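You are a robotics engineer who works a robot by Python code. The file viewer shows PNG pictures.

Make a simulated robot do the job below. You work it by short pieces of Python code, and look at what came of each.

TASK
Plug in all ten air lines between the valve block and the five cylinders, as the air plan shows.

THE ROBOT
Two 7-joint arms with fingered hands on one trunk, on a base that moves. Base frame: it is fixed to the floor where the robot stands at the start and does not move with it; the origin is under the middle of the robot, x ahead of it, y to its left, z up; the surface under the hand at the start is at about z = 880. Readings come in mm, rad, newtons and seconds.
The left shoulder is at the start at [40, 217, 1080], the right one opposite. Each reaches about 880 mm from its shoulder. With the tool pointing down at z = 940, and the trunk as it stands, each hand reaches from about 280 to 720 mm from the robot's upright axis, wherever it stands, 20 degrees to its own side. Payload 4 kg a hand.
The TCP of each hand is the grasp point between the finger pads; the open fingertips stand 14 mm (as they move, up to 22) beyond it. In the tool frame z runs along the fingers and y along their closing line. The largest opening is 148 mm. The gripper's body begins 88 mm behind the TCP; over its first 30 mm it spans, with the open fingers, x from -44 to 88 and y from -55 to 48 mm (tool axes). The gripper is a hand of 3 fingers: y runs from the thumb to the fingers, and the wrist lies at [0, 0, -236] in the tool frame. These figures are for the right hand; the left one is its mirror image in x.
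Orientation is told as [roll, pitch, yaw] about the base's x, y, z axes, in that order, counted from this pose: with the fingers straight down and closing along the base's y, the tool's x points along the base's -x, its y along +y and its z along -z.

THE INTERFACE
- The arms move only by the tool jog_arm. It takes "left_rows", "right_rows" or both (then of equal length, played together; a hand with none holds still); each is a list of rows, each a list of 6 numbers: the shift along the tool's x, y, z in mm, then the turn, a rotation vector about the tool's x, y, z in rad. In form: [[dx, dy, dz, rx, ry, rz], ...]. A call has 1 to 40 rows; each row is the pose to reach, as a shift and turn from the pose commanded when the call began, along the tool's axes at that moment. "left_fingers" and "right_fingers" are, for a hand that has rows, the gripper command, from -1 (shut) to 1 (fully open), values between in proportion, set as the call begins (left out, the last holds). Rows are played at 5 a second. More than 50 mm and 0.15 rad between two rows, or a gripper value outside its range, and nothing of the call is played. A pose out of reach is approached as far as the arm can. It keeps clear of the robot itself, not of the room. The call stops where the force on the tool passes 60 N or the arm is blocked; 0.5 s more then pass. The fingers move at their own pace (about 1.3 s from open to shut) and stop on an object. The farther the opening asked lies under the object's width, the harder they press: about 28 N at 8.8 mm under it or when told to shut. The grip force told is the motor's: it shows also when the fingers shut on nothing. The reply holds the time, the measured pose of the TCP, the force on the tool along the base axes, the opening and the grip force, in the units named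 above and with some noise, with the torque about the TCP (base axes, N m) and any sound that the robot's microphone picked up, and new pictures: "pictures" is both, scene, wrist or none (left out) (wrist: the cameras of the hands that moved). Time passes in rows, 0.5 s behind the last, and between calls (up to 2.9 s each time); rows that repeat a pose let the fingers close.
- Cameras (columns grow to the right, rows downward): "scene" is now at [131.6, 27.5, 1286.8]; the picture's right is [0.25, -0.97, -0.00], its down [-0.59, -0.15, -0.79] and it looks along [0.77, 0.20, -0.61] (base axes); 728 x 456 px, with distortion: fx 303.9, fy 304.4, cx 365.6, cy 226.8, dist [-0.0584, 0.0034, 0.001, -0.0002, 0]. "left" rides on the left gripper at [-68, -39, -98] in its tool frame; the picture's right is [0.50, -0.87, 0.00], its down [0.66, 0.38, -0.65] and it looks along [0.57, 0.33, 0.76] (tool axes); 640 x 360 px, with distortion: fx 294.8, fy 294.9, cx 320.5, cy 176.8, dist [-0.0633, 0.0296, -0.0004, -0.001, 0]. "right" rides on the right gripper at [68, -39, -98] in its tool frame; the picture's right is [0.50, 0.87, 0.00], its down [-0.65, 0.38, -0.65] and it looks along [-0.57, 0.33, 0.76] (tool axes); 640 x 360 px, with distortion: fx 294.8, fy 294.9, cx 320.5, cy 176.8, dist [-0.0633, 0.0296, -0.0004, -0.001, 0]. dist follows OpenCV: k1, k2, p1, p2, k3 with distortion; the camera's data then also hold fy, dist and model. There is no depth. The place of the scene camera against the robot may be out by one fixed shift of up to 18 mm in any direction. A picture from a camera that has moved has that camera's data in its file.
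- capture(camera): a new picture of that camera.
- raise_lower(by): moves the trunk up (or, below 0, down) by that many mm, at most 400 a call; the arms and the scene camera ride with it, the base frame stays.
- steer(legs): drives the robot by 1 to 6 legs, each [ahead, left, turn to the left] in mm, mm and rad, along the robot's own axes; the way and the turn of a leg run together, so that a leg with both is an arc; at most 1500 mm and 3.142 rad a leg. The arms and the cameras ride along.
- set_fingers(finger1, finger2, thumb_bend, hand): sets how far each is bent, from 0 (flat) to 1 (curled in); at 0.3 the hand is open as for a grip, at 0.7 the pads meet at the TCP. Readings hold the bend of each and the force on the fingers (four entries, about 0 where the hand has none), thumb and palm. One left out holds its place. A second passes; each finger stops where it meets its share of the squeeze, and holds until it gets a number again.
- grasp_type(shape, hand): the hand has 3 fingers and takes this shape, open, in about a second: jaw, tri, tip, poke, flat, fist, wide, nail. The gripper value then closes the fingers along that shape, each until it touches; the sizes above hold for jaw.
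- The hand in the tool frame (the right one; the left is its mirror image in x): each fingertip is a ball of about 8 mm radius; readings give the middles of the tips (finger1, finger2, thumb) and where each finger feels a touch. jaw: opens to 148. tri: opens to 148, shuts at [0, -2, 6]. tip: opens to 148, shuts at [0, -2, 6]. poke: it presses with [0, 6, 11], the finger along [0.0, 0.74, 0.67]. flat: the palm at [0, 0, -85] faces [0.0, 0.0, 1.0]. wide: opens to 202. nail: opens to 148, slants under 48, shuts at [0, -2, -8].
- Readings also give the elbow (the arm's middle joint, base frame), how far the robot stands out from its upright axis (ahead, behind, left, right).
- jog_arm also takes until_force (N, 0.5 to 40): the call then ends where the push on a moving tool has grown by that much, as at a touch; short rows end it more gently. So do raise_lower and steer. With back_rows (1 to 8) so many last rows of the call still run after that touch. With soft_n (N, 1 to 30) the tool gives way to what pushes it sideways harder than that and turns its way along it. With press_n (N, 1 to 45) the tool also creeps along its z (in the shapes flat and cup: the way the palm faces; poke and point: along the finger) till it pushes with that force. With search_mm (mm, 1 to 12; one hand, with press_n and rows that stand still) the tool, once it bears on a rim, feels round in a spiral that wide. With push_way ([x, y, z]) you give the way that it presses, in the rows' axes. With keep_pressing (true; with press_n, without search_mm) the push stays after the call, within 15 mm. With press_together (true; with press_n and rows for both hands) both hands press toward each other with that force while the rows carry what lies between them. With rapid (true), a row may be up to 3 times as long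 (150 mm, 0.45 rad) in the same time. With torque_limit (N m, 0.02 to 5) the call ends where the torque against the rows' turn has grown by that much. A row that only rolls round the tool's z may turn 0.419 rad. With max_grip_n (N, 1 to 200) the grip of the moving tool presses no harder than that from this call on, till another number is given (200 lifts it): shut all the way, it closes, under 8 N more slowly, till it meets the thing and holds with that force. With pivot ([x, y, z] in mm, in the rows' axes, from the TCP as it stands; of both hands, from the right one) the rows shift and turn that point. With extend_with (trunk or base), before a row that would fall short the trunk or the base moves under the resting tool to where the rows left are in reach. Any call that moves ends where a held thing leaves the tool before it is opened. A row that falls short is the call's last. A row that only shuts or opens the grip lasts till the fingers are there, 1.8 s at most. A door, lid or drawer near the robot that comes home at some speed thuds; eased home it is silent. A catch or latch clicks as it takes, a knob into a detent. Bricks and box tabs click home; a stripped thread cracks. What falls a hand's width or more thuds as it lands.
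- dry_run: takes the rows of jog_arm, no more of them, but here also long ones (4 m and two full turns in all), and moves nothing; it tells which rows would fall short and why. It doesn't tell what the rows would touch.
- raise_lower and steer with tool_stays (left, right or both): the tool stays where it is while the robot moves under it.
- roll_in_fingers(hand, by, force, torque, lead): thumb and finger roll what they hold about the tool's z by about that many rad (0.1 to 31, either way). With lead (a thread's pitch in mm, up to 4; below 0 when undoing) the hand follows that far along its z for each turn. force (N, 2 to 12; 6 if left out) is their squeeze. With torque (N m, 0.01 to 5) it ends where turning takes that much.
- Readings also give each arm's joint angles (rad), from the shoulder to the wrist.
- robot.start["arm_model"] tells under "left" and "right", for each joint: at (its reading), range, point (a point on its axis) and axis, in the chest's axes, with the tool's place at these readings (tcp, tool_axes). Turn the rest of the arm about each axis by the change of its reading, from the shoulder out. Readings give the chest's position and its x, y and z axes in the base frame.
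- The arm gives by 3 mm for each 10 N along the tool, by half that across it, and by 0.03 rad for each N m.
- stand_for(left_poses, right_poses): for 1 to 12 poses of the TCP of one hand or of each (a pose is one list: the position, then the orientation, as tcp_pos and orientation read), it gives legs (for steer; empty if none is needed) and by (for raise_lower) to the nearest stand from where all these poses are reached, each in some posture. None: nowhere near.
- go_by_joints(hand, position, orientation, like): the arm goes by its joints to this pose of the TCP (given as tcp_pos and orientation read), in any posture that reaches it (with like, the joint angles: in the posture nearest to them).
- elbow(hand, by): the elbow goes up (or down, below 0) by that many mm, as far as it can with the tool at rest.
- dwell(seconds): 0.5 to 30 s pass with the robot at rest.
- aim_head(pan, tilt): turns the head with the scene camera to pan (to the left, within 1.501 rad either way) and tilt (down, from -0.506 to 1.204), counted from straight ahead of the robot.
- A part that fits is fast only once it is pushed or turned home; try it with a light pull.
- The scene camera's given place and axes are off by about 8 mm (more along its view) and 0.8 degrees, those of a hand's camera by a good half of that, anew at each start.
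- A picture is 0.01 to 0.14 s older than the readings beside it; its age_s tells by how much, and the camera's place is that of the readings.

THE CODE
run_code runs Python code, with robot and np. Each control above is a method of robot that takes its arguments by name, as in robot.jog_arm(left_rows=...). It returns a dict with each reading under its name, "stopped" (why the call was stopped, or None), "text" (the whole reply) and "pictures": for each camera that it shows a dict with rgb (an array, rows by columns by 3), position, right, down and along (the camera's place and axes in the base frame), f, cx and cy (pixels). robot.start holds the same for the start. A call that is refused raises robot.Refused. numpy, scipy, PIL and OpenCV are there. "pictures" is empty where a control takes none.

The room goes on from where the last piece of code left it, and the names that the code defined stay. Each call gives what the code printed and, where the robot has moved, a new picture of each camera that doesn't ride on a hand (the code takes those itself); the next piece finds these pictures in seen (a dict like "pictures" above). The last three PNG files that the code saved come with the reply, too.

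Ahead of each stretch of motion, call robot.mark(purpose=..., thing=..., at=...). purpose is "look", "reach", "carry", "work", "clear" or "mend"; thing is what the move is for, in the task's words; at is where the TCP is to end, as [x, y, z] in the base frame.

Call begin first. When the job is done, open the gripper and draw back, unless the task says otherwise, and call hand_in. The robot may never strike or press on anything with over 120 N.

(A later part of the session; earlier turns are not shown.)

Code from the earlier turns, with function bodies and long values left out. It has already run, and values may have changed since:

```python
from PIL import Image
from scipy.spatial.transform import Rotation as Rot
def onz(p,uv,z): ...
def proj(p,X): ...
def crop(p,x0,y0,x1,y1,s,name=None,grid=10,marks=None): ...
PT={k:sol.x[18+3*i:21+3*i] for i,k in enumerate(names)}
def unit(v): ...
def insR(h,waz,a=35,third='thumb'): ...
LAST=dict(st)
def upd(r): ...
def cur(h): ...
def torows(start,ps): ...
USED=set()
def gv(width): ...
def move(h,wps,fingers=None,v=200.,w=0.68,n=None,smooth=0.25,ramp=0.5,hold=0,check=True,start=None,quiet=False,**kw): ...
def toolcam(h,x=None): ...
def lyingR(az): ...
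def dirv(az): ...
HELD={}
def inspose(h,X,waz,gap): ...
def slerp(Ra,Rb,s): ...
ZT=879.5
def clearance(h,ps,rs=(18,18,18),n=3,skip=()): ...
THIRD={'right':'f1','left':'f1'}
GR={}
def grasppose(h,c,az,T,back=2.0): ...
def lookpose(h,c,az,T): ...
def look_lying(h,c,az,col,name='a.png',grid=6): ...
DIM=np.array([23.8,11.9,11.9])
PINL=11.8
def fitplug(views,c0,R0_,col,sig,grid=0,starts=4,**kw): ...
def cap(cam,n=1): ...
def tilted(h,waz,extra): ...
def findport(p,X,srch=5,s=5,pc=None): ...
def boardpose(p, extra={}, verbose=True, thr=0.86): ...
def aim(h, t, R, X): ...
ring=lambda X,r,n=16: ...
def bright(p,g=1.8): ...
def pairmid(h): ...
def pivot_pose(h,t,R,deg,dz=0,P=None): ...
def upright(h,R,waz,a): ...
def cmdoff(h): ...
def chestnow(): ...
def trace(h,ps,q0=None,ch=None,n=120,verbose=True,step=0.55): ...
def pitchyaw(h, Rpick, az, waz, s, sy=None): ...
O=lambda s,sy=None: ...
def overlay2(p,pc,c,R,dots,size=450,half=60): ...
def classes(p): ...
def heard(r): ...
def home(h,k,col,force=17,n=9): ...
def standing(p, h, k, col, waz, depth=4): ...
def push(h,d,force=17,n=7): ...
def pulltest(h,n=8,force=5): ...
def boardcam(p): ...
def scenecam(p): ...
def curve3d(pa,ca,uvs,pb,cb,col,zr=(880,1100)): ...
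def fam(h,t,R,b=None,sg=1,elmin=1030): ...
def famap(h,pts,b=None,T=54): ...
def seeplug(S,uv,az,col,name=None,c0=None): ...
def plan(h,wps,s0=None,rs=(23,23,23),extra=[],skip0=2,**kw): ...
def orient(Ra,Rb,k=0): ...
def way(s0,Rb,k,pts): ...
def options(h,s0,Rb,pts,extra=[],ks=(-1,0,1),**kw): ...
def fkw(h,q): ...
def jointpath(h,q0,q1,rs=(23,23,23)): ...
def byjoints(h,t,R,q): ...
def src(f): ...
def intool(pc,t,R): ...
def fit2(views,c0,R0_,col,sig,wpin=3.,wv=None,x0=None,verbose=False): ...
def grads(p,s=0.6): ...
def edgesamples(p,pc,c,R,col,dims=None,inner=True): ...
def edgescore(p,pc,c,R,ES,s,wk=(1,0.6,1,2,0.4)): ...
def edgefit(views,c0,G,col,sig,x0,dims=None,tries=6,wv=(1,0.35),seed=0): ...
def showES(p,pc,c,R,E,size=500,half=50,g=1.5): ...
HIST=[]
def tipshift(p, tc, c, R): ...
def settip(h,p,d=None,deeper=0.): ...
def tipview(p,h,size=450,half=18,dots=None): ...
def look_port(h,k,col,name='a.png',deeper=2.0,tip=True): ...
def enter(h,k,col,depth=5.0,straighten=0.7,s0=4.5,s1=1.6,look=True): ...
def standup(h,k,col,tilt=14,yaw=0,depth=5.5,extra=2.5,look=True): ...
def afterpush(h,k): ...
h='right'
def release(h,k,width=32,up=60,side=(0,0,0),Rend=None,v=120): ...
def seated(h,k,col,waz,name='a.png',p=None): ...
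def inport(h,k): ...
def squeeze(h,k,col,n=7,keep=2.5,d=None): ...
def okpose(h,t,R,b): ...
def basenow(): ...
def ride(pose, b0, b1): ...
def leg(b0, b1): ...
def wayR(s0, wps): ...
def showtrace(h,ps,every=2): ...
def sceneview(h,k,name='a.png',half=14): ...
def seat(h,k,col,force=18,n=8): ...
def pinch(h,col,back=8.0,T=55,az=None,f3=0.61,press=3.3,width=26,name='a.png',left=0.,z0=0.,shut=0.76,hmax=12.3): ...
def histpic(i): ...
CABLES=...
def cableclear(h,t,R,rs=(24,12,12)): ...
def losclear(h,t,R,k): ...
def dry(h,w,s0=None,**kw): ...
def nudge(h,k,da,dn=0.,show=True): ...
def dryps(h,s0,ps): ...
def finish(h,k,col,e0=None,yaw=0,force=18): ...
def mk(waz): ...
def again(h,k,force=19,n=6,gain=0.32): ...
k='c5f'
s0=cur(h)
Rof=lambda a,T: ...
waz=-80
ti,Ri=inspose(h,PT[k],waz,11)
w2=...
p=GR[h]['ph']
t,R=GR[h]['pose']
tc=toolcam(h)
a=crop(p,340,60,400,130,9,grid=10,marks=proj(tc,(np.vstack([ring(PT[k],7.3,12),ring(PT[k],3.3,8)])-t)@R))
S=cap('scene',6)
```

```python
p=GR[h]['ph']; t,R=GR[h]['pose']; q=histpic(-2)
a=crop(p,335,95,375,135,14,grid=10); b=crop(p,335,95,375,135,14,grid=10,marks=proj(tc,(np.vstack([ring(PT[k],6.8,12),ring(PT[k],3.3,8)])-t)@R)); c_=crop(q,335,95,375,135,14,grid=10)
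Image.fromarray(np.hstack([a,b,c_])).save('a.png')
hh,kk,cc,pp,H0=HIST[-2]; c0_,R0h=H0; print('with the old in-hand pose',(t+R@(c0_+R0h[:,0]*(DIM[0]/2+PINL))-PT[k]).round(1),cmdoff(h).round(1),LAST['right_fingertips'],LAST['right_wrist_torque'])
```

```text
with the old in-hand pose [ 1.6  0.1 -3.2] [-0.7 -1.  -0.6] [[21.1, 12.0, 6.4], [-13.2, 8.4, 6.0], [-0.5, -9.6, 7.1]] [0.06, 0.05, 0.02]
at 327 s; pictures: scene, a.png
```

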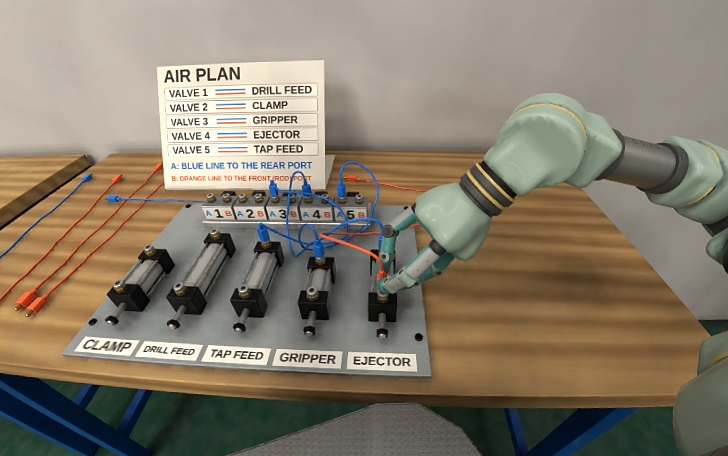

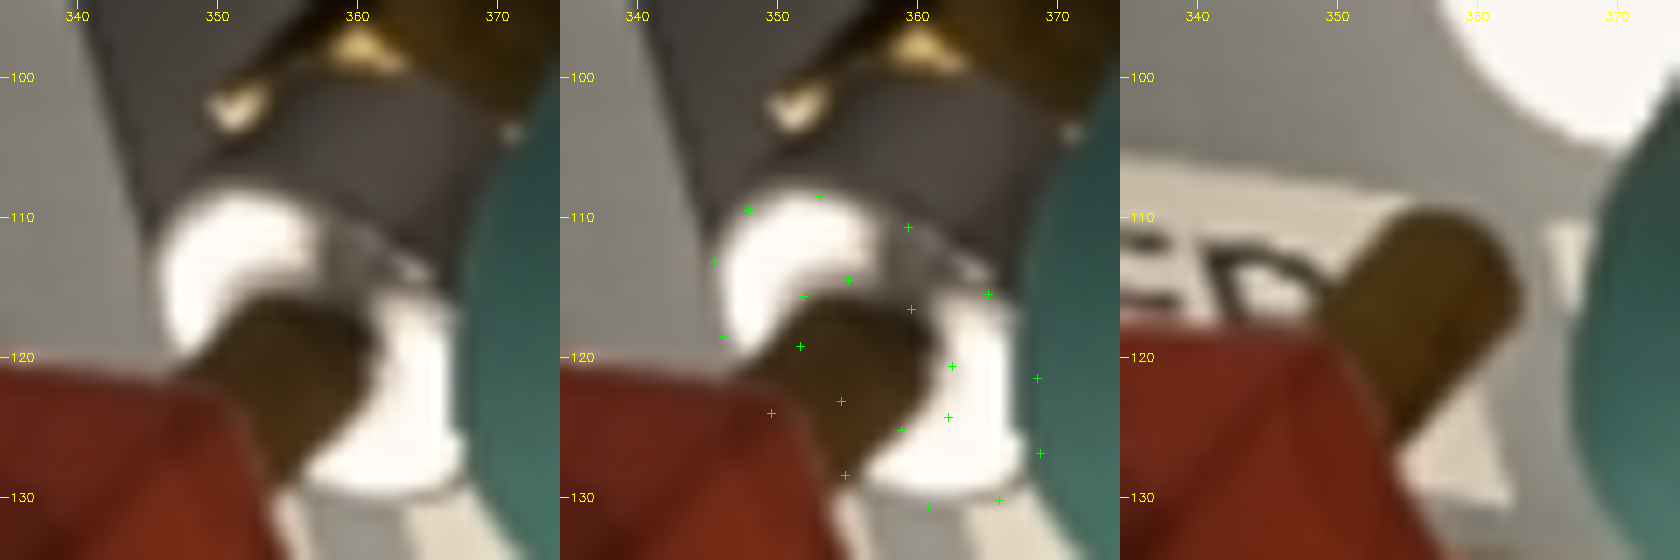

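```python
def standup(h,k,col,tilt=14,yaw=0,depth=5.5,extra=2.5,look=True,lean=1.5):
    t,R=GR[h]['pose']; e=GR[h]['e']; dz=-(depth+e[2]+extra); P=pairmid(h); Pw=t+R@P
    c,Rh=HELD[h]; Rw=R@Rh; waz=np.degrees(np.arctan2(Rw[1,2],Rw[0,2])); Rn=insR(h,waz+yaw,tilt,THIRD[h])
    off=Rh.T@(P-c); P1=np.r_[PT[k][:2]+(dirv(waz)*off[2])[:2],Pw[2]+0.85*dz]; Pe=np.r_[PT[k][:2]+(dirv(waz+yaw)*(off[2]+lean))[:2],Pw[2]+dz]
    P1[:2]=Pw[:2]+0.75*(P1-Pw)[:2]
    n1=max(int(np.ceil(-dz/2.2)),1); ang=Rot.from_matrix(Rn@R.T).magnitude(); n2=int(np.ceil(ang/0.085))+1
    ps=[(Pw+(P1-Pw)*[min(2*i/n1,1),min(2*i/n1,1),i/n1]-R@P,R) for i in range(1,n1+1)]
    for s in (1-np.cos(np.pi*np.arange(1,n2+1)/n2))/2:
        Ri_=slerp(R,Rn,s); ps.append((P1+(Pe-P1)*s-Ri_@P,Ri_))
    rows=torows((t,R),ps); d=robot.dry_run(**{h+'_rows':rows}); print('shift of the pinch',(Pe-Pw).round(1),'waz',round(waz))
    if not d['text'].startswith('every'): print(d['text']); raise RuntimeError
    r=upd(robot.jog_arm(**{h+'_rows':rows},until_force=10))
    print('stopped:',r['stopped'],'F',r[h+'_ft_force'],r[h+'_finger forces'],heard(r))
    GR[h]['a']=tilt
    if look: return look_port(h,k,col,tip=False)
_=standup(h,k,'orange',depth=4.6,extra=1.8); inport(h,k)
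```

```text
shift of the pinch [-1.8 -0.6 -5.3] waz -83
stopped: None F [1.0, 0.6, 2.2] [0.1, 6.2, 0.0, 0.0, 7.2, 0.0] []
pinch in plug frame [-5.   0.1  1.9] turn [ 0.07 -0.03  0.01] third [ 3.9  4.7 31. ] pair gap 21.1 pin [-1.3  1.5 34. ]  99.9
ports {'c2f': [0.1, 0.0]} shift [-0.6 -0.2 -0.3] [-0.0007  0.0001  0.001 ]
pin - port [-0.1  1.1 -6.3] axis [ 0.016 -0.033 -0.999] tilt 14.0 port seen False
in the port: [ 0.5  0.6 -5.4] moved along the view -1.2
at 329 s; pictures: scene, a.png
```

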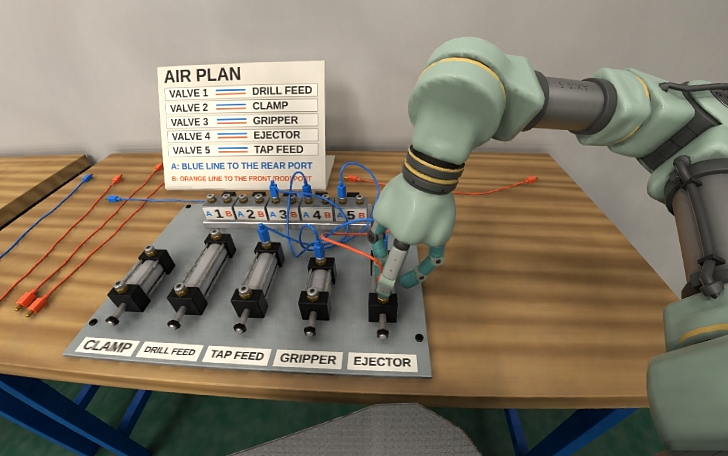

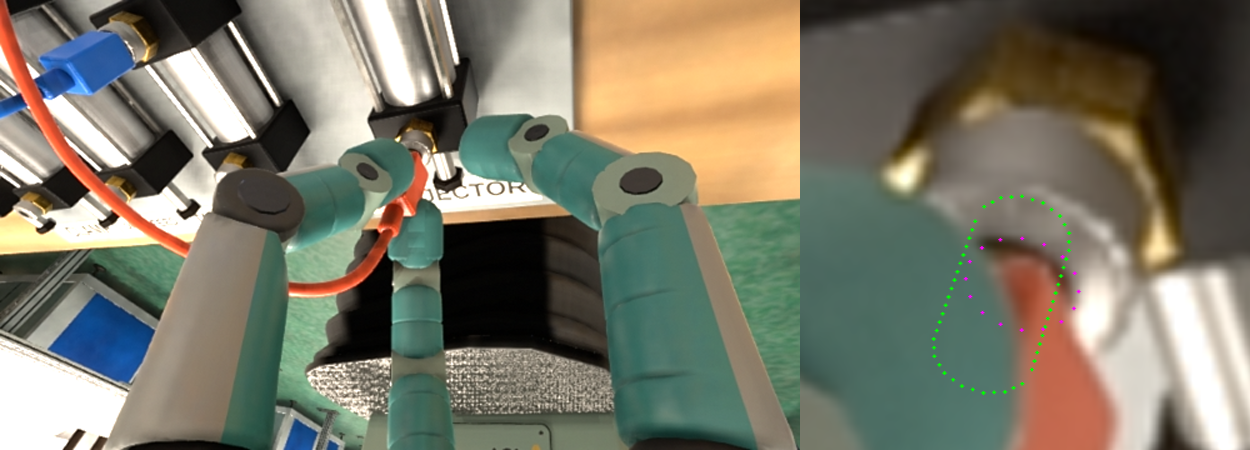

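```python
def seat(h,k,col,force=18,n=8):
    squeeze(h,k,col); F=np.array(LAST[h+'_ft_force']); ff=LAST[h+'_finger forces']; tips=GR[h]['tips']
    if min(ff[0],ff[1],ff[4])<9 or tips[:,2].min()<18.5 or np.linalg.norm(tips[1:,:2].mean(0))>6.5: print('NOT PUSHED'); return
    w=unit(np.r_[tips[0,:2],0]); d=np.r_[F[:2]*0.3,0]+1.2*w
    r=push(h,d,force,n); afterpush(h,k)
    if heard(r): USED.add(k)
seat(h,k,'orange')
```

```text
pinch - port [ 0.5  1.6 24. ] shift [-0.1 -0.7] 0.0
stopped: None F [-0.9, 1.0, -2.2] [12.8, 18.4, 0.0, 0.0, 17.8, 0.0] [[0.9, 0.7, 3.1], [-11.4, 8.1, 5.4], [0.2, -8.7, 4.7]] []
tips - port [[3.7, -9.8, 23.1], [-9.7, -4.2, 22.6], [10.8, -3.3, 22.7]] cmd [-0.6 -2.   0.3]
stopped: None t 333.5 dz -6.5 F [0.1, -0.6, 15.9] [20.5, 28.1, 0.1, 0.1, 27.1, 0.0] ['heard: snap']
tips - port [[4.2, -11.0, 16.8], [-9.2, -4.9, 15.8], [11.1, -4.7, 16.7]] cmd [-1.  -0.7 -7.8]
at 334 s; pictures: scene, a.png
```

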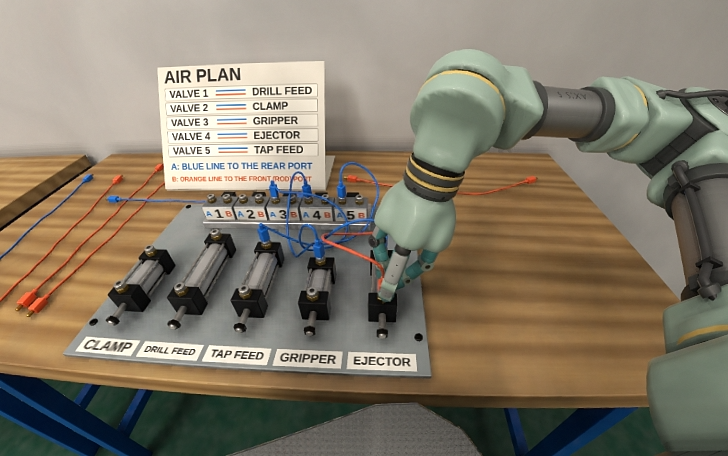

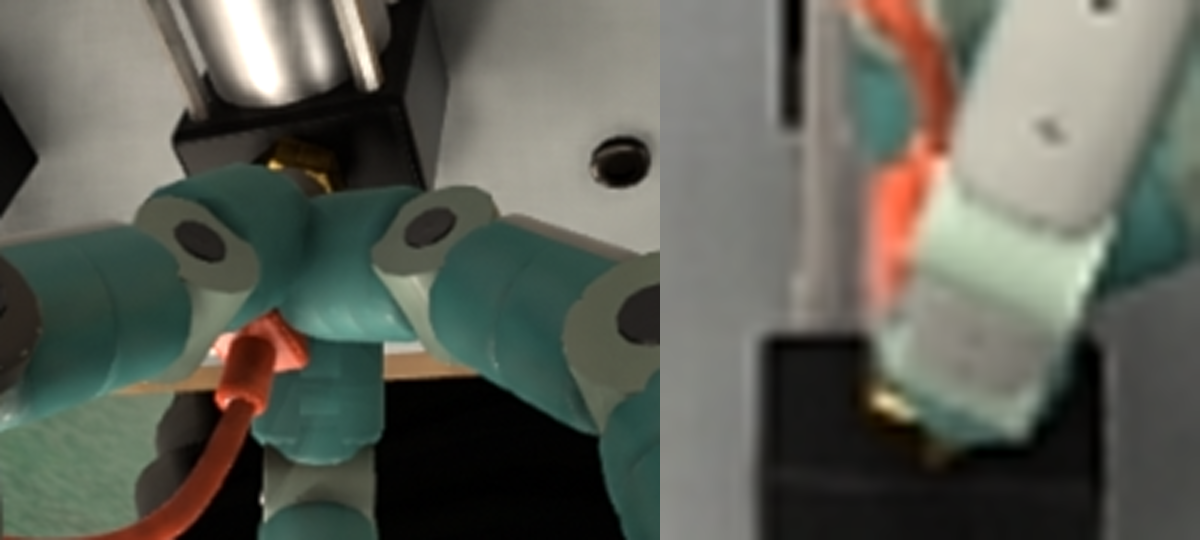

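```python
robot.mark(purpose='clear',thing='orange air line in the front port of the ejector',at=[510,-55,1055])
r=release(h,k,width=30,up=95,side=(4,-22,0)); seated(h,k,'orange',-83)
S=cap('scene',8); crop(bright(S,1.25),290,150,530,310,6,'b.png',grid=20)
```

```text
stopped: None t 335.9 F [0.1, -0.3, -0.9] [0.0, 0.1, 0.0, 0.0, 0.0, 0.1] []
gap under the plug [0.3 0.2 1.1] {'x': [-1.07, 0.32, -0.12, 0.08, -0.02, 0.01], 'n': '', 'rms': 155.9}
at 336 s; pictures: scene, a.png, b.png
```

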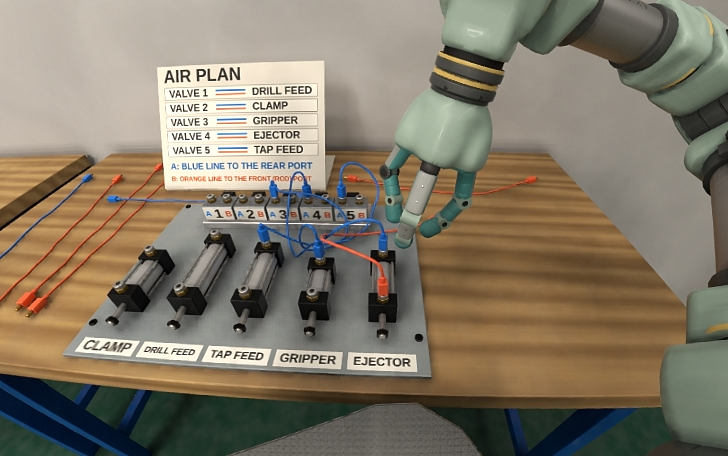

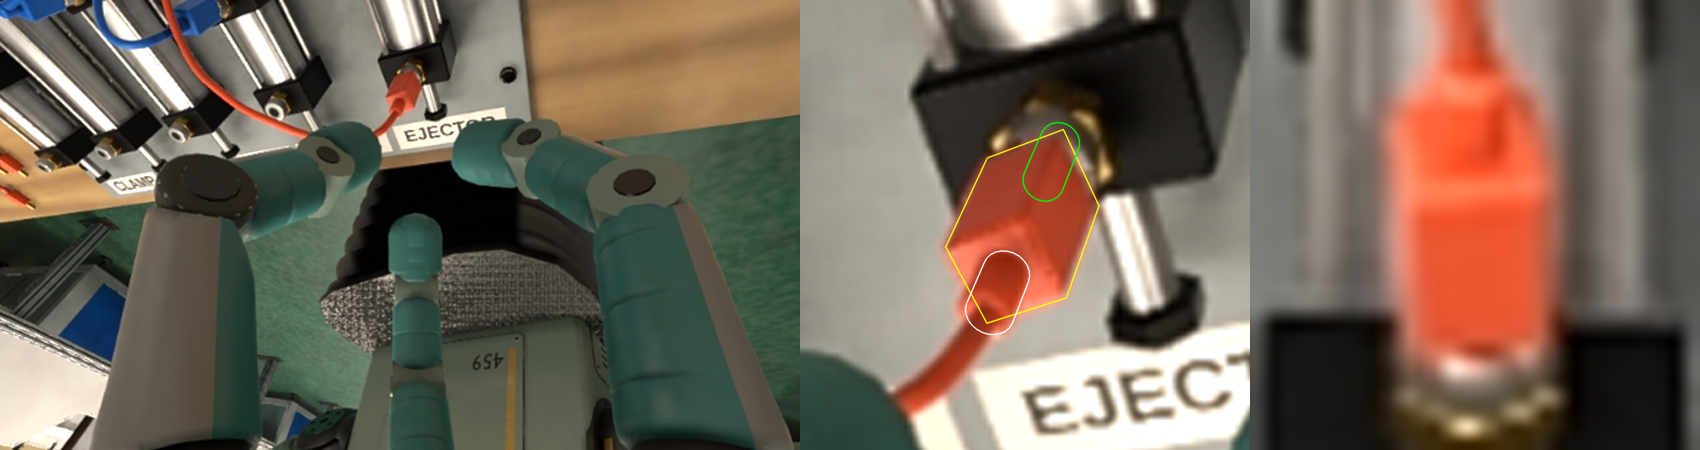

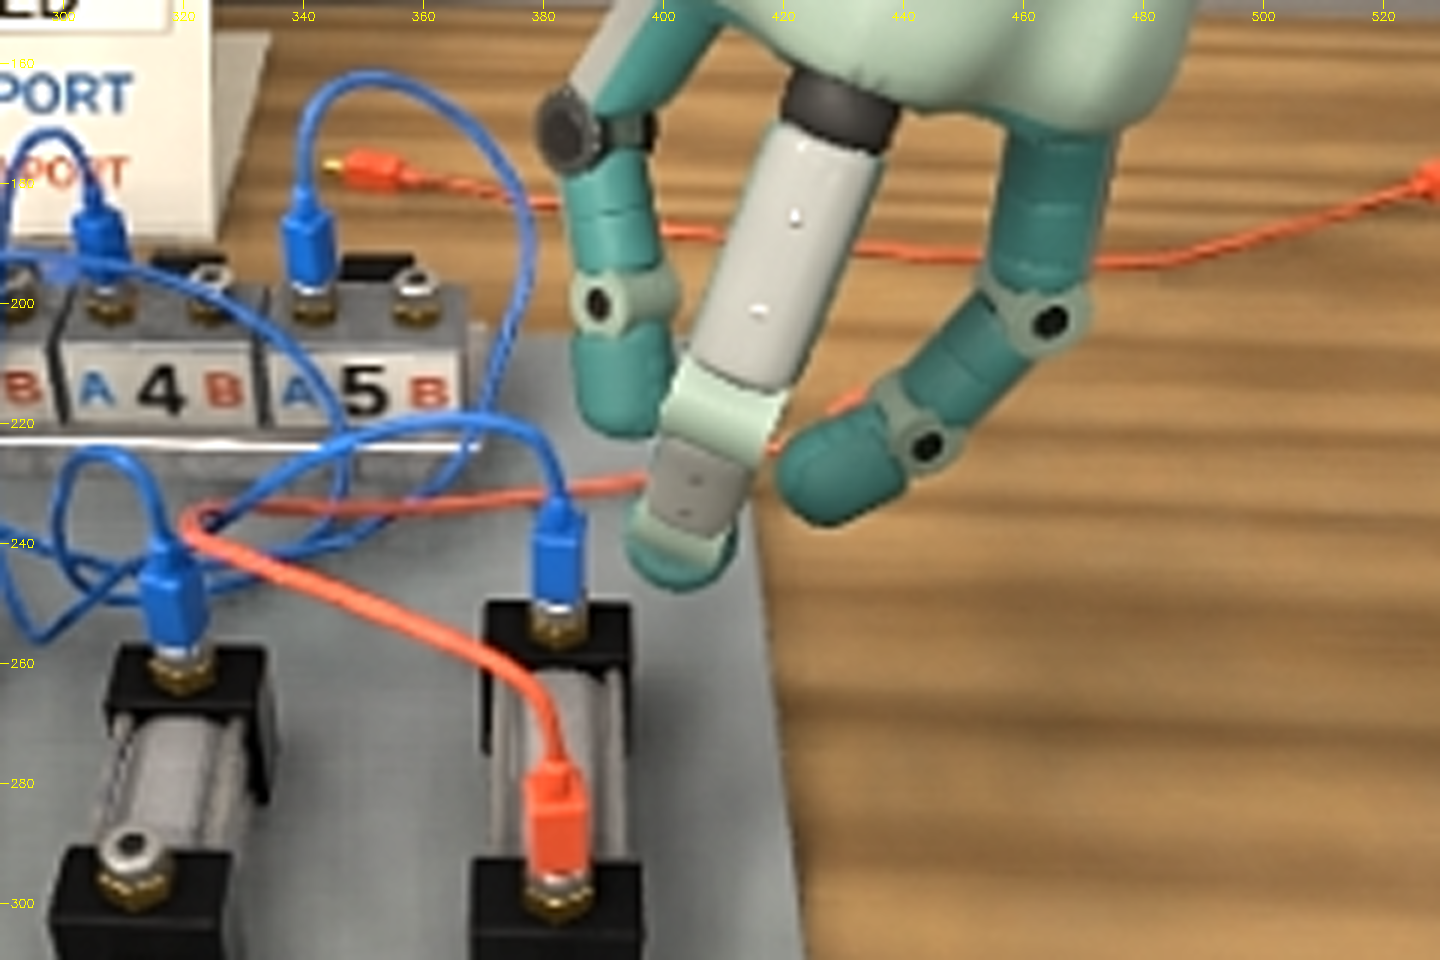

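```python
pc=scenecam(S); print(onz(pc,np.array([(430.5,217.),(434,216.5),(418.3,224.3),(396,230),(388,231)]),ZT+7).round())
pl=cap('left',3); Image.fromarray(pl['rgb']).save('a.png')
for cxy,az2 in (((740,-148),-55),((740,-148),-75)):
    for T in (45,50,54):
        g=grasppose(h,np.r_[cxy,885],az2,T,8); print(cxy,az2,T,clearance(h,[g],(21,21,21),5,skip=()),fam(h,*g)[0].round(2))
```

```text
[[ 743. -145.  886.]
 [ 744. -153.  886.]
 [ 720. -115.  886.]
 [ 704.  -67.  886.]
 [ 702.  -51.  886.]]
(740, -148) -55 45 [(1.6, 'board', 'th', 0), (2.7, 'table', 'th', 0), (26.4, 'valves', 'palm', 0), (39.5, 'port v5B', 'palm', 0), (43.8, 'plug c5r', 'wrist', 0)] 0.32
(740, -148) -55 50 [(0.4, 'board', 'th', 0), (2.0, 'table', 'th', 0), (20.4, 'valves', 'palm', 0), (31.0, 'plug c5r', 'wrist', 0), (34.4, 'port v5B', 'palm', 0)] 0.27
(740, -148) -55 54 [(-1.1, 'board', 'th', 0), (1.4, 'table', 'th', 0), (13.3, 'valves', 'palm', 0), (20.7, 'plug c5r', 'wrist', 0), (31.9, 'port v5B', 'palm', 0)] 0.24
(740, -148) -75 45 [(2.5, 'board', 'th', 0), (2.7, 'table', 'th', 0), (14.1, 'valves', 'palm', 0), (23.5, 'port v5B', 'palm', 0), (34.8, 'plug v5A', 'wrist', 0)] 0.36
(740, -148) -75 50 [(0.5, 'board', 'th', 0), (2.0, 'table', 'th', 0), (4.1, 'valves', 'palm', 0), (13.5, 'port v5B', 'wrist', 0), (21.0, 'plug v5A', 'wrist', 0)] 0.31
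(740, -148) -75 54 [(-3.2, 'valves', 'palm', 0), (-1.0, 'board', 'th', 0), (1.4, 'table', 'th', 0), (4.7, 'port v5B', 'wrist', 0), (11.3, 'plug v5A', 'wrist', 0)] 0.29
at 336 s; pictures: a.png
```

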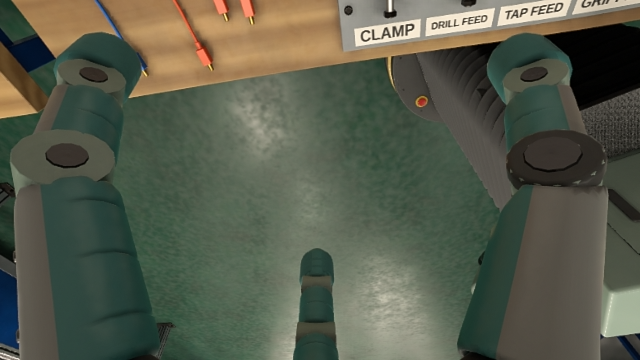

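```python
c2=np.array([740,-151,885.5]); az2=-52; T=49; tl,Rl=lookpose(h,c2,az2,T); tl=tl+[0,0,45]; s0=cur(h)
pts=[((600,-105,1060),0.35),((690,-140,1010),0.85),(tl,1.0)]
w=way(s0,Rl,0,pts); ps=plan(h,w,w=0.72); print(clearance(h,ps[2:],(23,23,23),5))
robot.mark(purpose='reach',thing='other plug of the orange air line from the ejector',at=tl.round().tolist())
r=move(h,w,fingers=gv(28),w=0.72,quiet=True); print(r['stopped'],r['right_joint angles'],r['right_elbow'],r['right_ft_force']); look_lying(h,c2,az2,'orange',grid=12)
```

```text
rows 12 [(47.2, 'valves', 'th', 9), (51.7, 'plug c5r', 'palm', 9), (54.9, 'board', 'th', 9)]
cost 0.28 end [ 2.2  0.4 -2.3  1.8 -2.4  2.  -0.3] elbow [ 533. -224. 1251.] min margin 0.22 (j3) elbow z options 1191..1283
every row is in reach
[(47.2, 'valves', 'th', 9), (51.7, 'plug c5r', 'palm', 9), (54.9, 'board', 'th', 9), (56.8, 'port v5B', 'th', 9), (63.4, 'table', 'th', 9)]
None [2.131, 0.443, -2.279, 1.82, -2.456, 2.075, -0.387] [534.7, -236.6, 1247.4] [0.4, 0.2, 0.2]
plug [ 724.4 -142.3  885.4] az -78.5 {'x': [-16.47, -6.97, -0.04, -0.0, -0.0, -0.46], 'n': '', 'rms': -8.9}
at 339 s; pictures: scene, a.png
```

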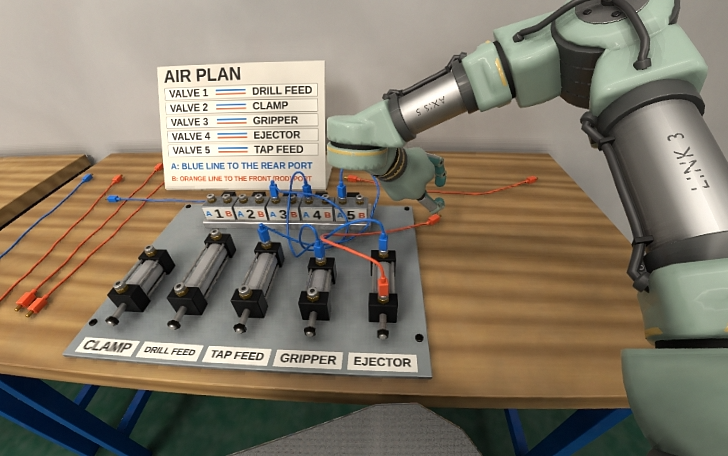

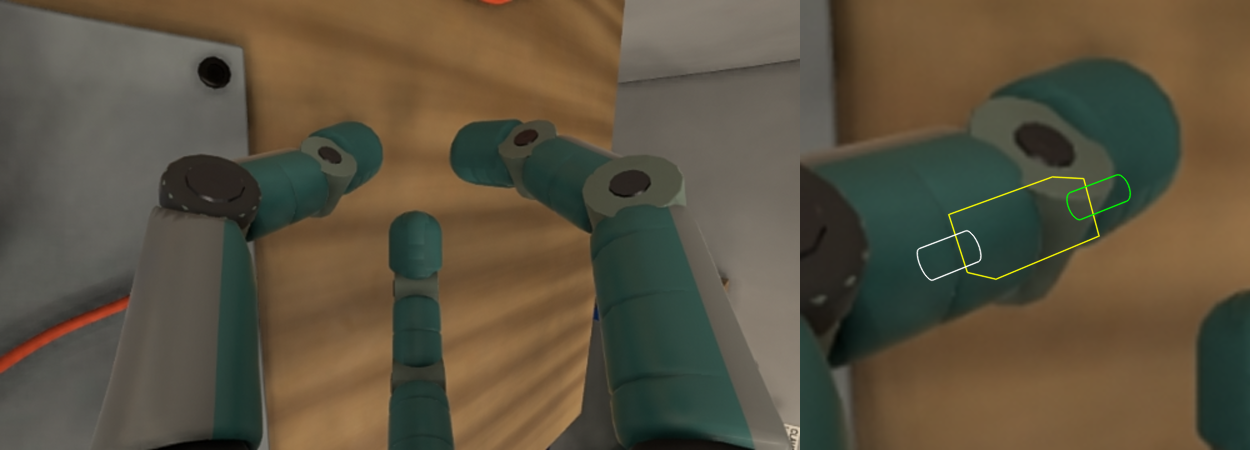

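```python
S=cap('scene',8); c2,az2=seeplug(S,(433,218.5),-55,'orange','b.png'); pc=scenecam(S)
c3,R3,info=fitplug([(S,pc)],c2,lyingR(az2),'orange',[6,6,4,.4,.3,.35]); print(c3.round(1),R3[:,0].round(2),info)
crop(bright(S,1.2),390,195,460,245,12,'a.png')
for T in (46,50): g=grasppose(h,c2,az2,T,8); print(T,clearance(h,[g],(21,21,21),5),fam(h,*g)[0].round(2),clearance(h,[lookpose(h,c2,az2,T)],(22,22,22),3))
```

```text
plug [ 735.9 -148.4  885.5] az -53.2 54.2
[ 735.9 -148.3  885.4] [ 0.61 -0.8  -0.03] {'x': [-0.07, 0.1, -0.09, 0.09, 0.03, 0.01], 'n': '', 'rms': 54.3}
46 [(1.8, 'board', 'th', 0), (2.5, 'table', 'th', 0), (29.6, 'valves', 'palm', 0), (35.7, 'plug c5r', 'wrist', 0), (42.7, 'port v5B', 'palm', 0)] 0.3 [(12.0, 'board', 'th', 0), (19.2, 'table', 'th', 0), (28.1, 'valves', 'th', 0)]
50 [(0.4, 'board', 'th', 0), (2.0, 'table', 'th', 0), (22.6, 'valves', 'palm', 0), (25.5, 'plug c5r', 'wrist', 0), (39.5, 'port v5B', 'palm', 0)] 0.26 [(11.9, 'board', 'th', 0), (18.6, 'table', 'th', 0), (24.5, 'valves', 'th', 0)]
at 339 s; pictures: b.png, a.png
```

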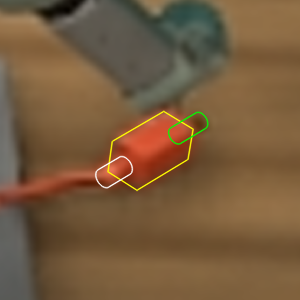

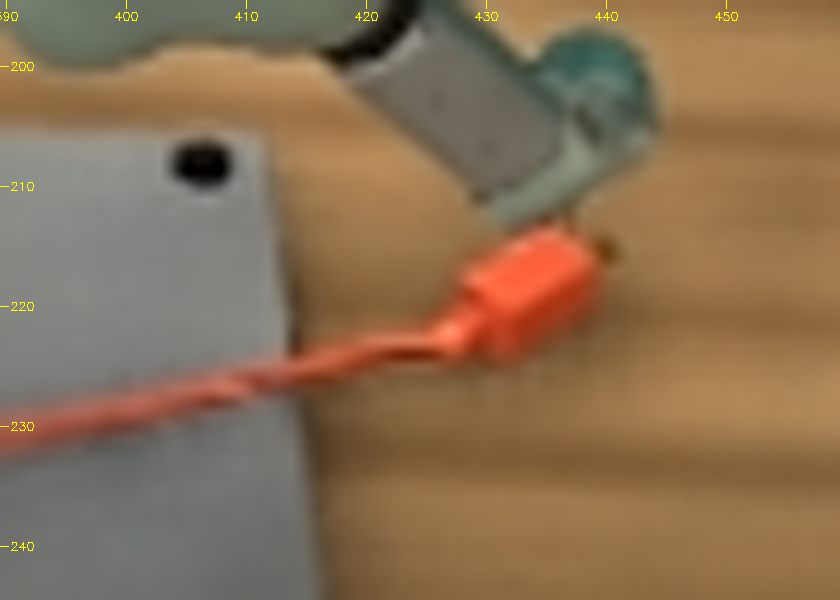

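```python
T=48; tl,Rl=lookpose(h,c2,az2,T); tl=tl+5*dirv(az2)
robot.mark(purpose='reach',thing='other plug of the orange air line from the ejector',at=tl.round().tolist())
r=move(h,[(tl,Rl)],v=90,quiet=True); print(r['stopped'],r['right_ft_force']); look_lying(h,c2,az2,'orange')
```

```text
None [-0.3, 0.9, 0.3]
plug [ 737.1 -150.   885.5] az -51.4 {'x': [1.97, 0.05, 0.05, 0.0, 0.01, 0.03], 'n': '', 'rms': 200.4}
at 340 s; pictures: scene, a.png
```

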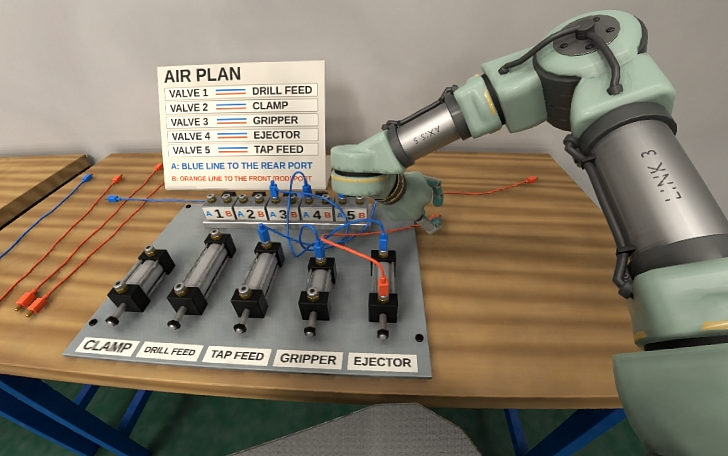

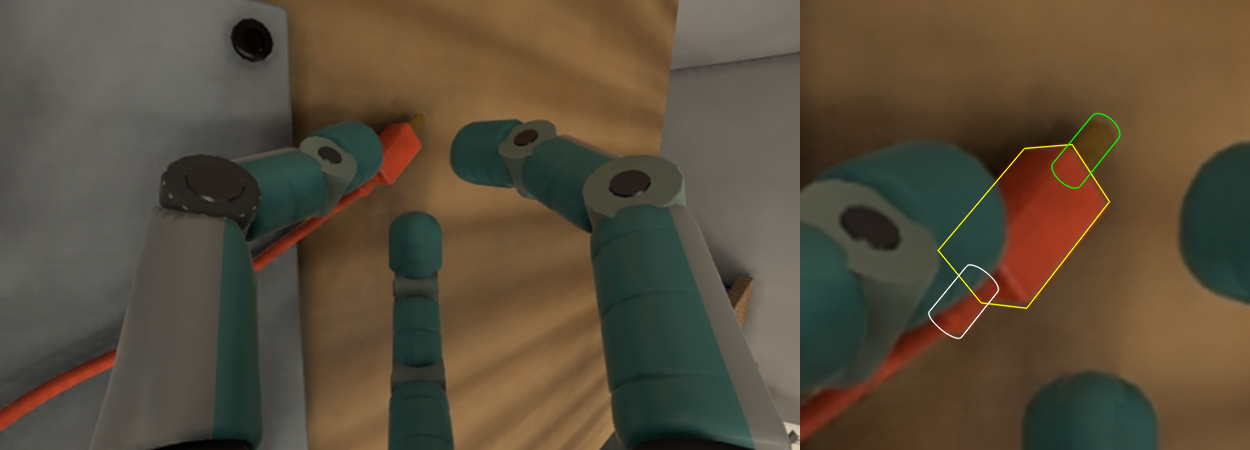

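```python
robot.mark(purpose='reach',thing='other plug of the orange air line from the ejector',at=grasppose(h,GR[h]['c'],GR[h]['az'],49,8)[0].round().tolist())
_=pinch(h,'orange',back=8,T=49,width=23,press=3.6)
k='v4B'
CABLES['L8']=np.array([(738,39,987),(738,37,1008),(736,18,1024),(732,-10,1020),(725,-33,990),(715,-35,950),(700,-20,900)],float)
CABLES['L6']=np.array([(750,174,985),(745,160,972),(730,135,972),(727,105,968),(722,70,958),(712,45,935),(690,35,900)],float)
for waz in (-120,-128,-136,-144,-152,-160,-175):
    ti,Ri=inspose(h,PT[k],waz,-4); tu,Ru=PT[k]+[0,0,14]+7*dirv(waz),insR(h,waz,14,'f1')
    print(waz,clearance(h,[(ti,Ri)],(24,12,12),2,skip=('port v4B','valves')),clearance(h,[(tu,Ru)],(20,20,20),2,skip=('port v4B','valves')),cableclear(h,ti,Ri),losclear(h,ti+[0,0,14],Ri,k))
```

```text
down None F [0.9, -1.1, 4.4] [0.0, 0.6, 0.0, 0.0, 4.5, 0.0] tip heights [8.7 9.1] [None, [-23.0, 8.6, 11.9], [-5.2, -19.5, 14.4]]
shut F [0.7, 0.0, -0.7] [0.0, 8.5, 0.0, 0.0, 8.6, 0.0] [[21.0, 12.3, 5.6], [-10.1, 10.4, 7.1], [0.4, -10.8, 6.1]]
pinch in plug frame [-5.3 -0.3 -0.5] turn [-0.07  0.04 -0.02] third [11.8  0.7 22.6] pair gap 23.7 pin [11.   9.4 28.9]  240.4
Traceback (most recent call last):
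  File "code189", line 8, in <module>
    print(waz,clearance(h,[(ti,Ri)],(24,12,12),2,skip=('port v4B','valves')),clearance(h,[(tu,Ru)],(20,20,20),2,skip=('port v4B','valves')),cableclear(h,ti,Ri),losclear(h,ti+[0,0,14],Ri,k))
                                                                                                                                                                ~~~~~~~~^^^^^^^^^^^^^^^^^^^^
  File "code146", line 11, in losclear
    C=np.vstack([np.linspace(a,b,6) for a,b in zip(C[:-1],C[1:])])-o; s=C@v; d=np.linalg.norm(C-s[:,None]*v,axis=1)*np.linalg.norm(PT[k]-o)/np.maximum(s,1); out[n]=round(d[s<np.linalg.norm(PT[k]-o)].min())
                                                                                                                                                                          ~~~~~~~~~~~~~~~~~~~~~~~~~~~~~~~~^^
ValueError: zero-size array to reduction operation minimum which has no identity
at 343 s; pictures: scene, a.png
```

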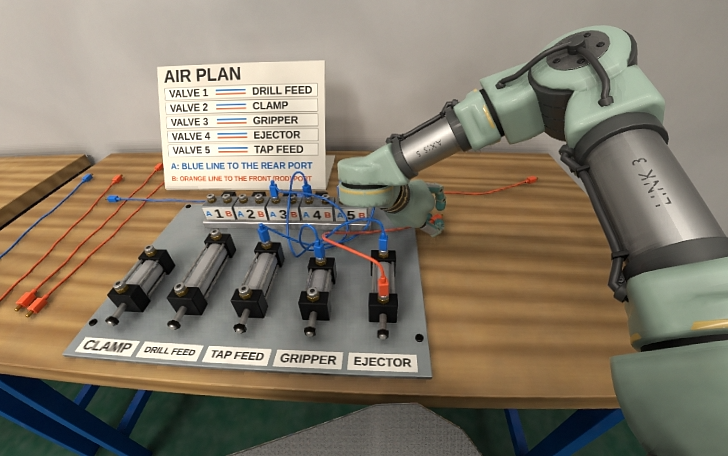

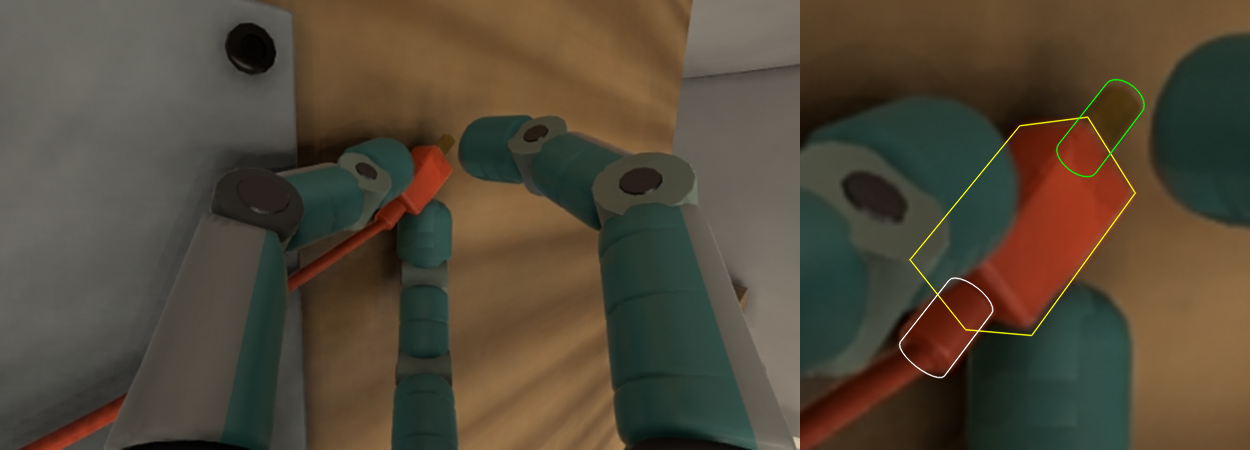

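```python
def losclear(h,t,R,k):
    o=t+R@toolcam(h)['position']; v=unit(PT[k]-o); out={}; L=np.linalg.norm(PT[k]-o)
    for n,C in CABLES.items():
        C=np.vstack([np.linspace(a,b,6) for a,b in zip(C[:-1],C[1:])])-o; s=C@v; d=np.linalg.norm(C-s[:,None]*v,axis=1)*L/np.maximum(s,1); out[n]=round(np.where(s<L,d,999).min())
    return out
for waz in (-120,-128,-136,-144,-152,-160,-175):
    ti,Ri=inspose(h,PT[k],waz,-4); tu,Ru=PT[k]+[0,0,14]+7*dirv(waz),insR(h,waz,14,'f1')
    print(waz,[x[:3] for x in clearance(h,[(ti,Ri)],(24,12,12),2,skip=('port v4B','valves'))],[x[:3] for x in clearance(h,[(tu,Ru)],(20,20,20),2,skip=('port v4B','valves'))],cableclear(h,ti,Ri),losclear(h,ti+[0,0,14],Ri,k))
```

```text
-120 [(-3.6, 'plug v5A', 'f1'), (12.6, 'plug v4A', 'f2')] [(-3.3, 'plug v5A', 'f1'), (8.3, 'plug v4A', 'f2')] {'L7': (20, 'f2'), 'L8': (11, 'palm'), 'L6': (6, 'f1')} {'L7': 999, 'L8': 9, 'L6': 20}
-128 [(0.1, 'plug v5A', 'f1'), (11.7, 'plug v4A', 'f2')] [(-0.0, 'plug v5A', 'f1'), (5.3, 'plug v4A', 'f2')] {'L7': (19, 'f2'), 'L8': (8, 'th'), 'L6': (3, 'f1')} {'L7': 999, 'L8': 6, 'L6': 20}
-136 [(2.9, 'plug v5A', 'f1'), (10.5, 'plug v4A', 'f2')] [(2.0, 'plug v4A', 'f2'), (3.5, 'plug v5A', 'f1')] {'L7': (17, 'f2'), 'L8': (4, 'th'), 'L6': (1, 'f1')} {'L7': 999, 'L8': 11, 'L6': 19}
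-144 [(4.5, 'plug v5A', 'th'), (9.1, 'plug v4A', 'f2')] [(-1.8, 'plug v4A', 'f2'), (6.9, 'plug v5A', 'f1')] {'L7': (16, 'f2'), 'L8': (0, 'th'), 'L6': (-2, 'f1')} {'L7': 66, 'L8': 17, 'L6': 18}
-152 [(3.8, 'plug v5A', 'th'), (7.9, 'plug v4A', 'f2')] [(-5.4, 'plug v4A', 'f2'), (4.3, 'plug v5A', 'th')] {'L7': (14, 'f2'), 'L8': (-4, 'th'), 'L6': (-4, 'f1')} {'L7': 54, 'L8': 23, 'L6': 17}
-160 [(3.1, 'plug v5A', 'th'), (7.0, 'plug v4A', 'f2')] [(-8.0, 'plug v4A', 'f2'), (0.5, 'plug v5A', 'th')] {'L7': (12, 'f2'), 'L8': (-6, 'th'), 'L6': (-5, 'f1')} {'L7': 50, 'L8': 29, 'L6': 15}
-175 [(2.5, 'plug v5A', 'th'), (5.3, 'plug v4A', 'f2')] [(-8.0, 'plug v4A', 'f2'), (-6.3, 'plug v5A', 'th')] {'L7': (9, 'f2'), 'L8': (-3, 'th'), 'L6': (-8, 'f1')} {'L7': 51, 'L8': 38, 'L6': 12}
at 343 s; pictures: none, as the robot has not moved
```

```python
s0=cur(h); Rp=s0[1]; az=GR[h]['az']; waz=-137; ti,Ri=inspose(h,PT[k],waz,12); py=lambda s,sy:pitchyaw(h,Rp,az,waz,s,sy)
w=wayR(s0,[(s0[0]+[0,-3,40],Rp),((715,-135,1005),py(0.4,0.2)),((680,-70,1052),py(0.85,0.6)),((675,40,1048),py(1,0.95)),((700,66,1035),Ri),(ti+[-6,-1,22],Ri),(ti,Ri)])
ps=plan(h,w,rs=(24,12,12),v=150,w=0.7,skip0=3); print([min(v[0] for v in cableclear(h,*q).values()) for q in ps])
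robot.mark(purpose='carry',thing='orange air line from the ejector, to valve 4 port B',at=ti.round().tolist())
r=move(h,w,v=150,w=0.7); _=look_port(h,k,'orange',deeper=1.0)
```

```text
rows 21 [(3.3, 'plug v5A', 'f1', 17), (13.9, 'plug v4A', 'f2', 17), (17.8, 'port v4B', 'f1', 17)]
cost 0.65 end [ 1.5  0.6 -1.1  1.8 -2.6  1.9  1.1] elbow [ 570. -269. 1056.] min margin 0.22 (j5) elbow z options 1025..1317
every row is in reach
[9, 14, 24, 35, 45, 54, 63, 69, 67, 62, 60, 59, 56, 48, 40, 39, 35, 25, 12, 7, 8]
stopped: None | t 348.6 | chest [118.0, 10.0, 1077.7]
tcp_pos [733.1, 67.5, 996.1]; orientation [-0.404, -0.559, 1.338]; ft_force [0.4, 0.6, 0.0]; wrist_torque [-0.01, 0.02, 0.02]; grip_width 16.0; gripper_force 8.7; bend [0.61, 0.66, 0.69]; finger forces [0.0, 8.5, 0.0, 0.0, 8.5, 0.1]; fingertips [[21.0, 12.3, 5.6], [-10.1, 10.4, 7.1], [0.4, -10.8, 6.1]]; joint angles [1.747, 0.66, -1.48, 1.829, -2.323, 1.496, 1.431]; elbow [555.9, -296.4, 1136.8]
  * right_touch: [-, [-8.7, 6.7, 5.9], [-1.9, -5.4, 5.8]]
  * right joints allow a turn about the tool's z of: [2.094, -4.712]
pinch in plug frame [-5.4  0.1 -0.4] turn [-0.04 -0.06  0.02] third [14.   1.  20.8] pair gap 23.7 pin [13.4  9.6 27.1]  243.9
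ports {'c2r': [0.2, -0.1]} shift [-0.7 -0.5 -0.9] [-0.0015 -0.0003  0.001 ]
tip (1.4, -0.1, [1.3, 5.3]) pin - port [-2.7 -3.2 12.4] axis [-0.047 -0.103 -0.994] tilt 39.0 port seen False
at 349 s; pictures: scene, a.png
```

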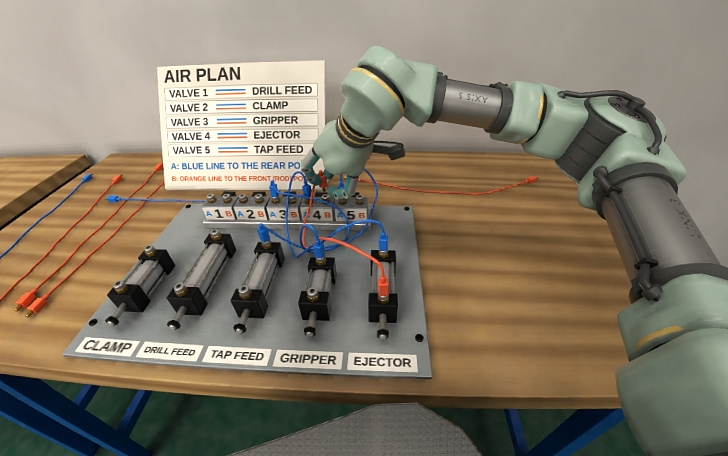

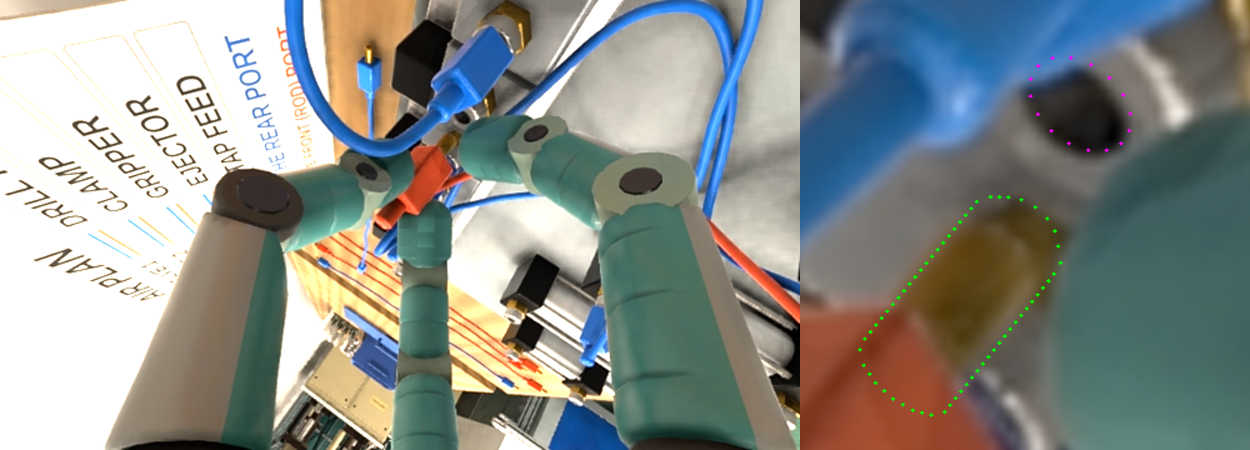

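```python
p=GR[h]['ph']; t,R=GR[h]['pose']; nudge(h,k,-3.6,show=False)
G_=dict(p); G_['rgb']=(np.clip(p['rgbf']/255*1.4,0,1)**0.7*255).astype(np.uint8)
a=crop(G_,345,82,395,132,13,grid=5,marks=proj(tc,(ring(PT[k],3.3,8)-t)@R)); S=cap('scene',8)
Image.fromarray(np.hstack([a,tipview(p,h,650,20),crop(bright(S,1.3),290,160,340,225,10,grid=10)])).save('a.png'); print(proj(tc,(PT[k]-t)@R))
```

```text
pin - port [-2.4 -2.2 13.7]
[369.95168517  92.8012421 ]
at 349 s; pictures: a.png
```

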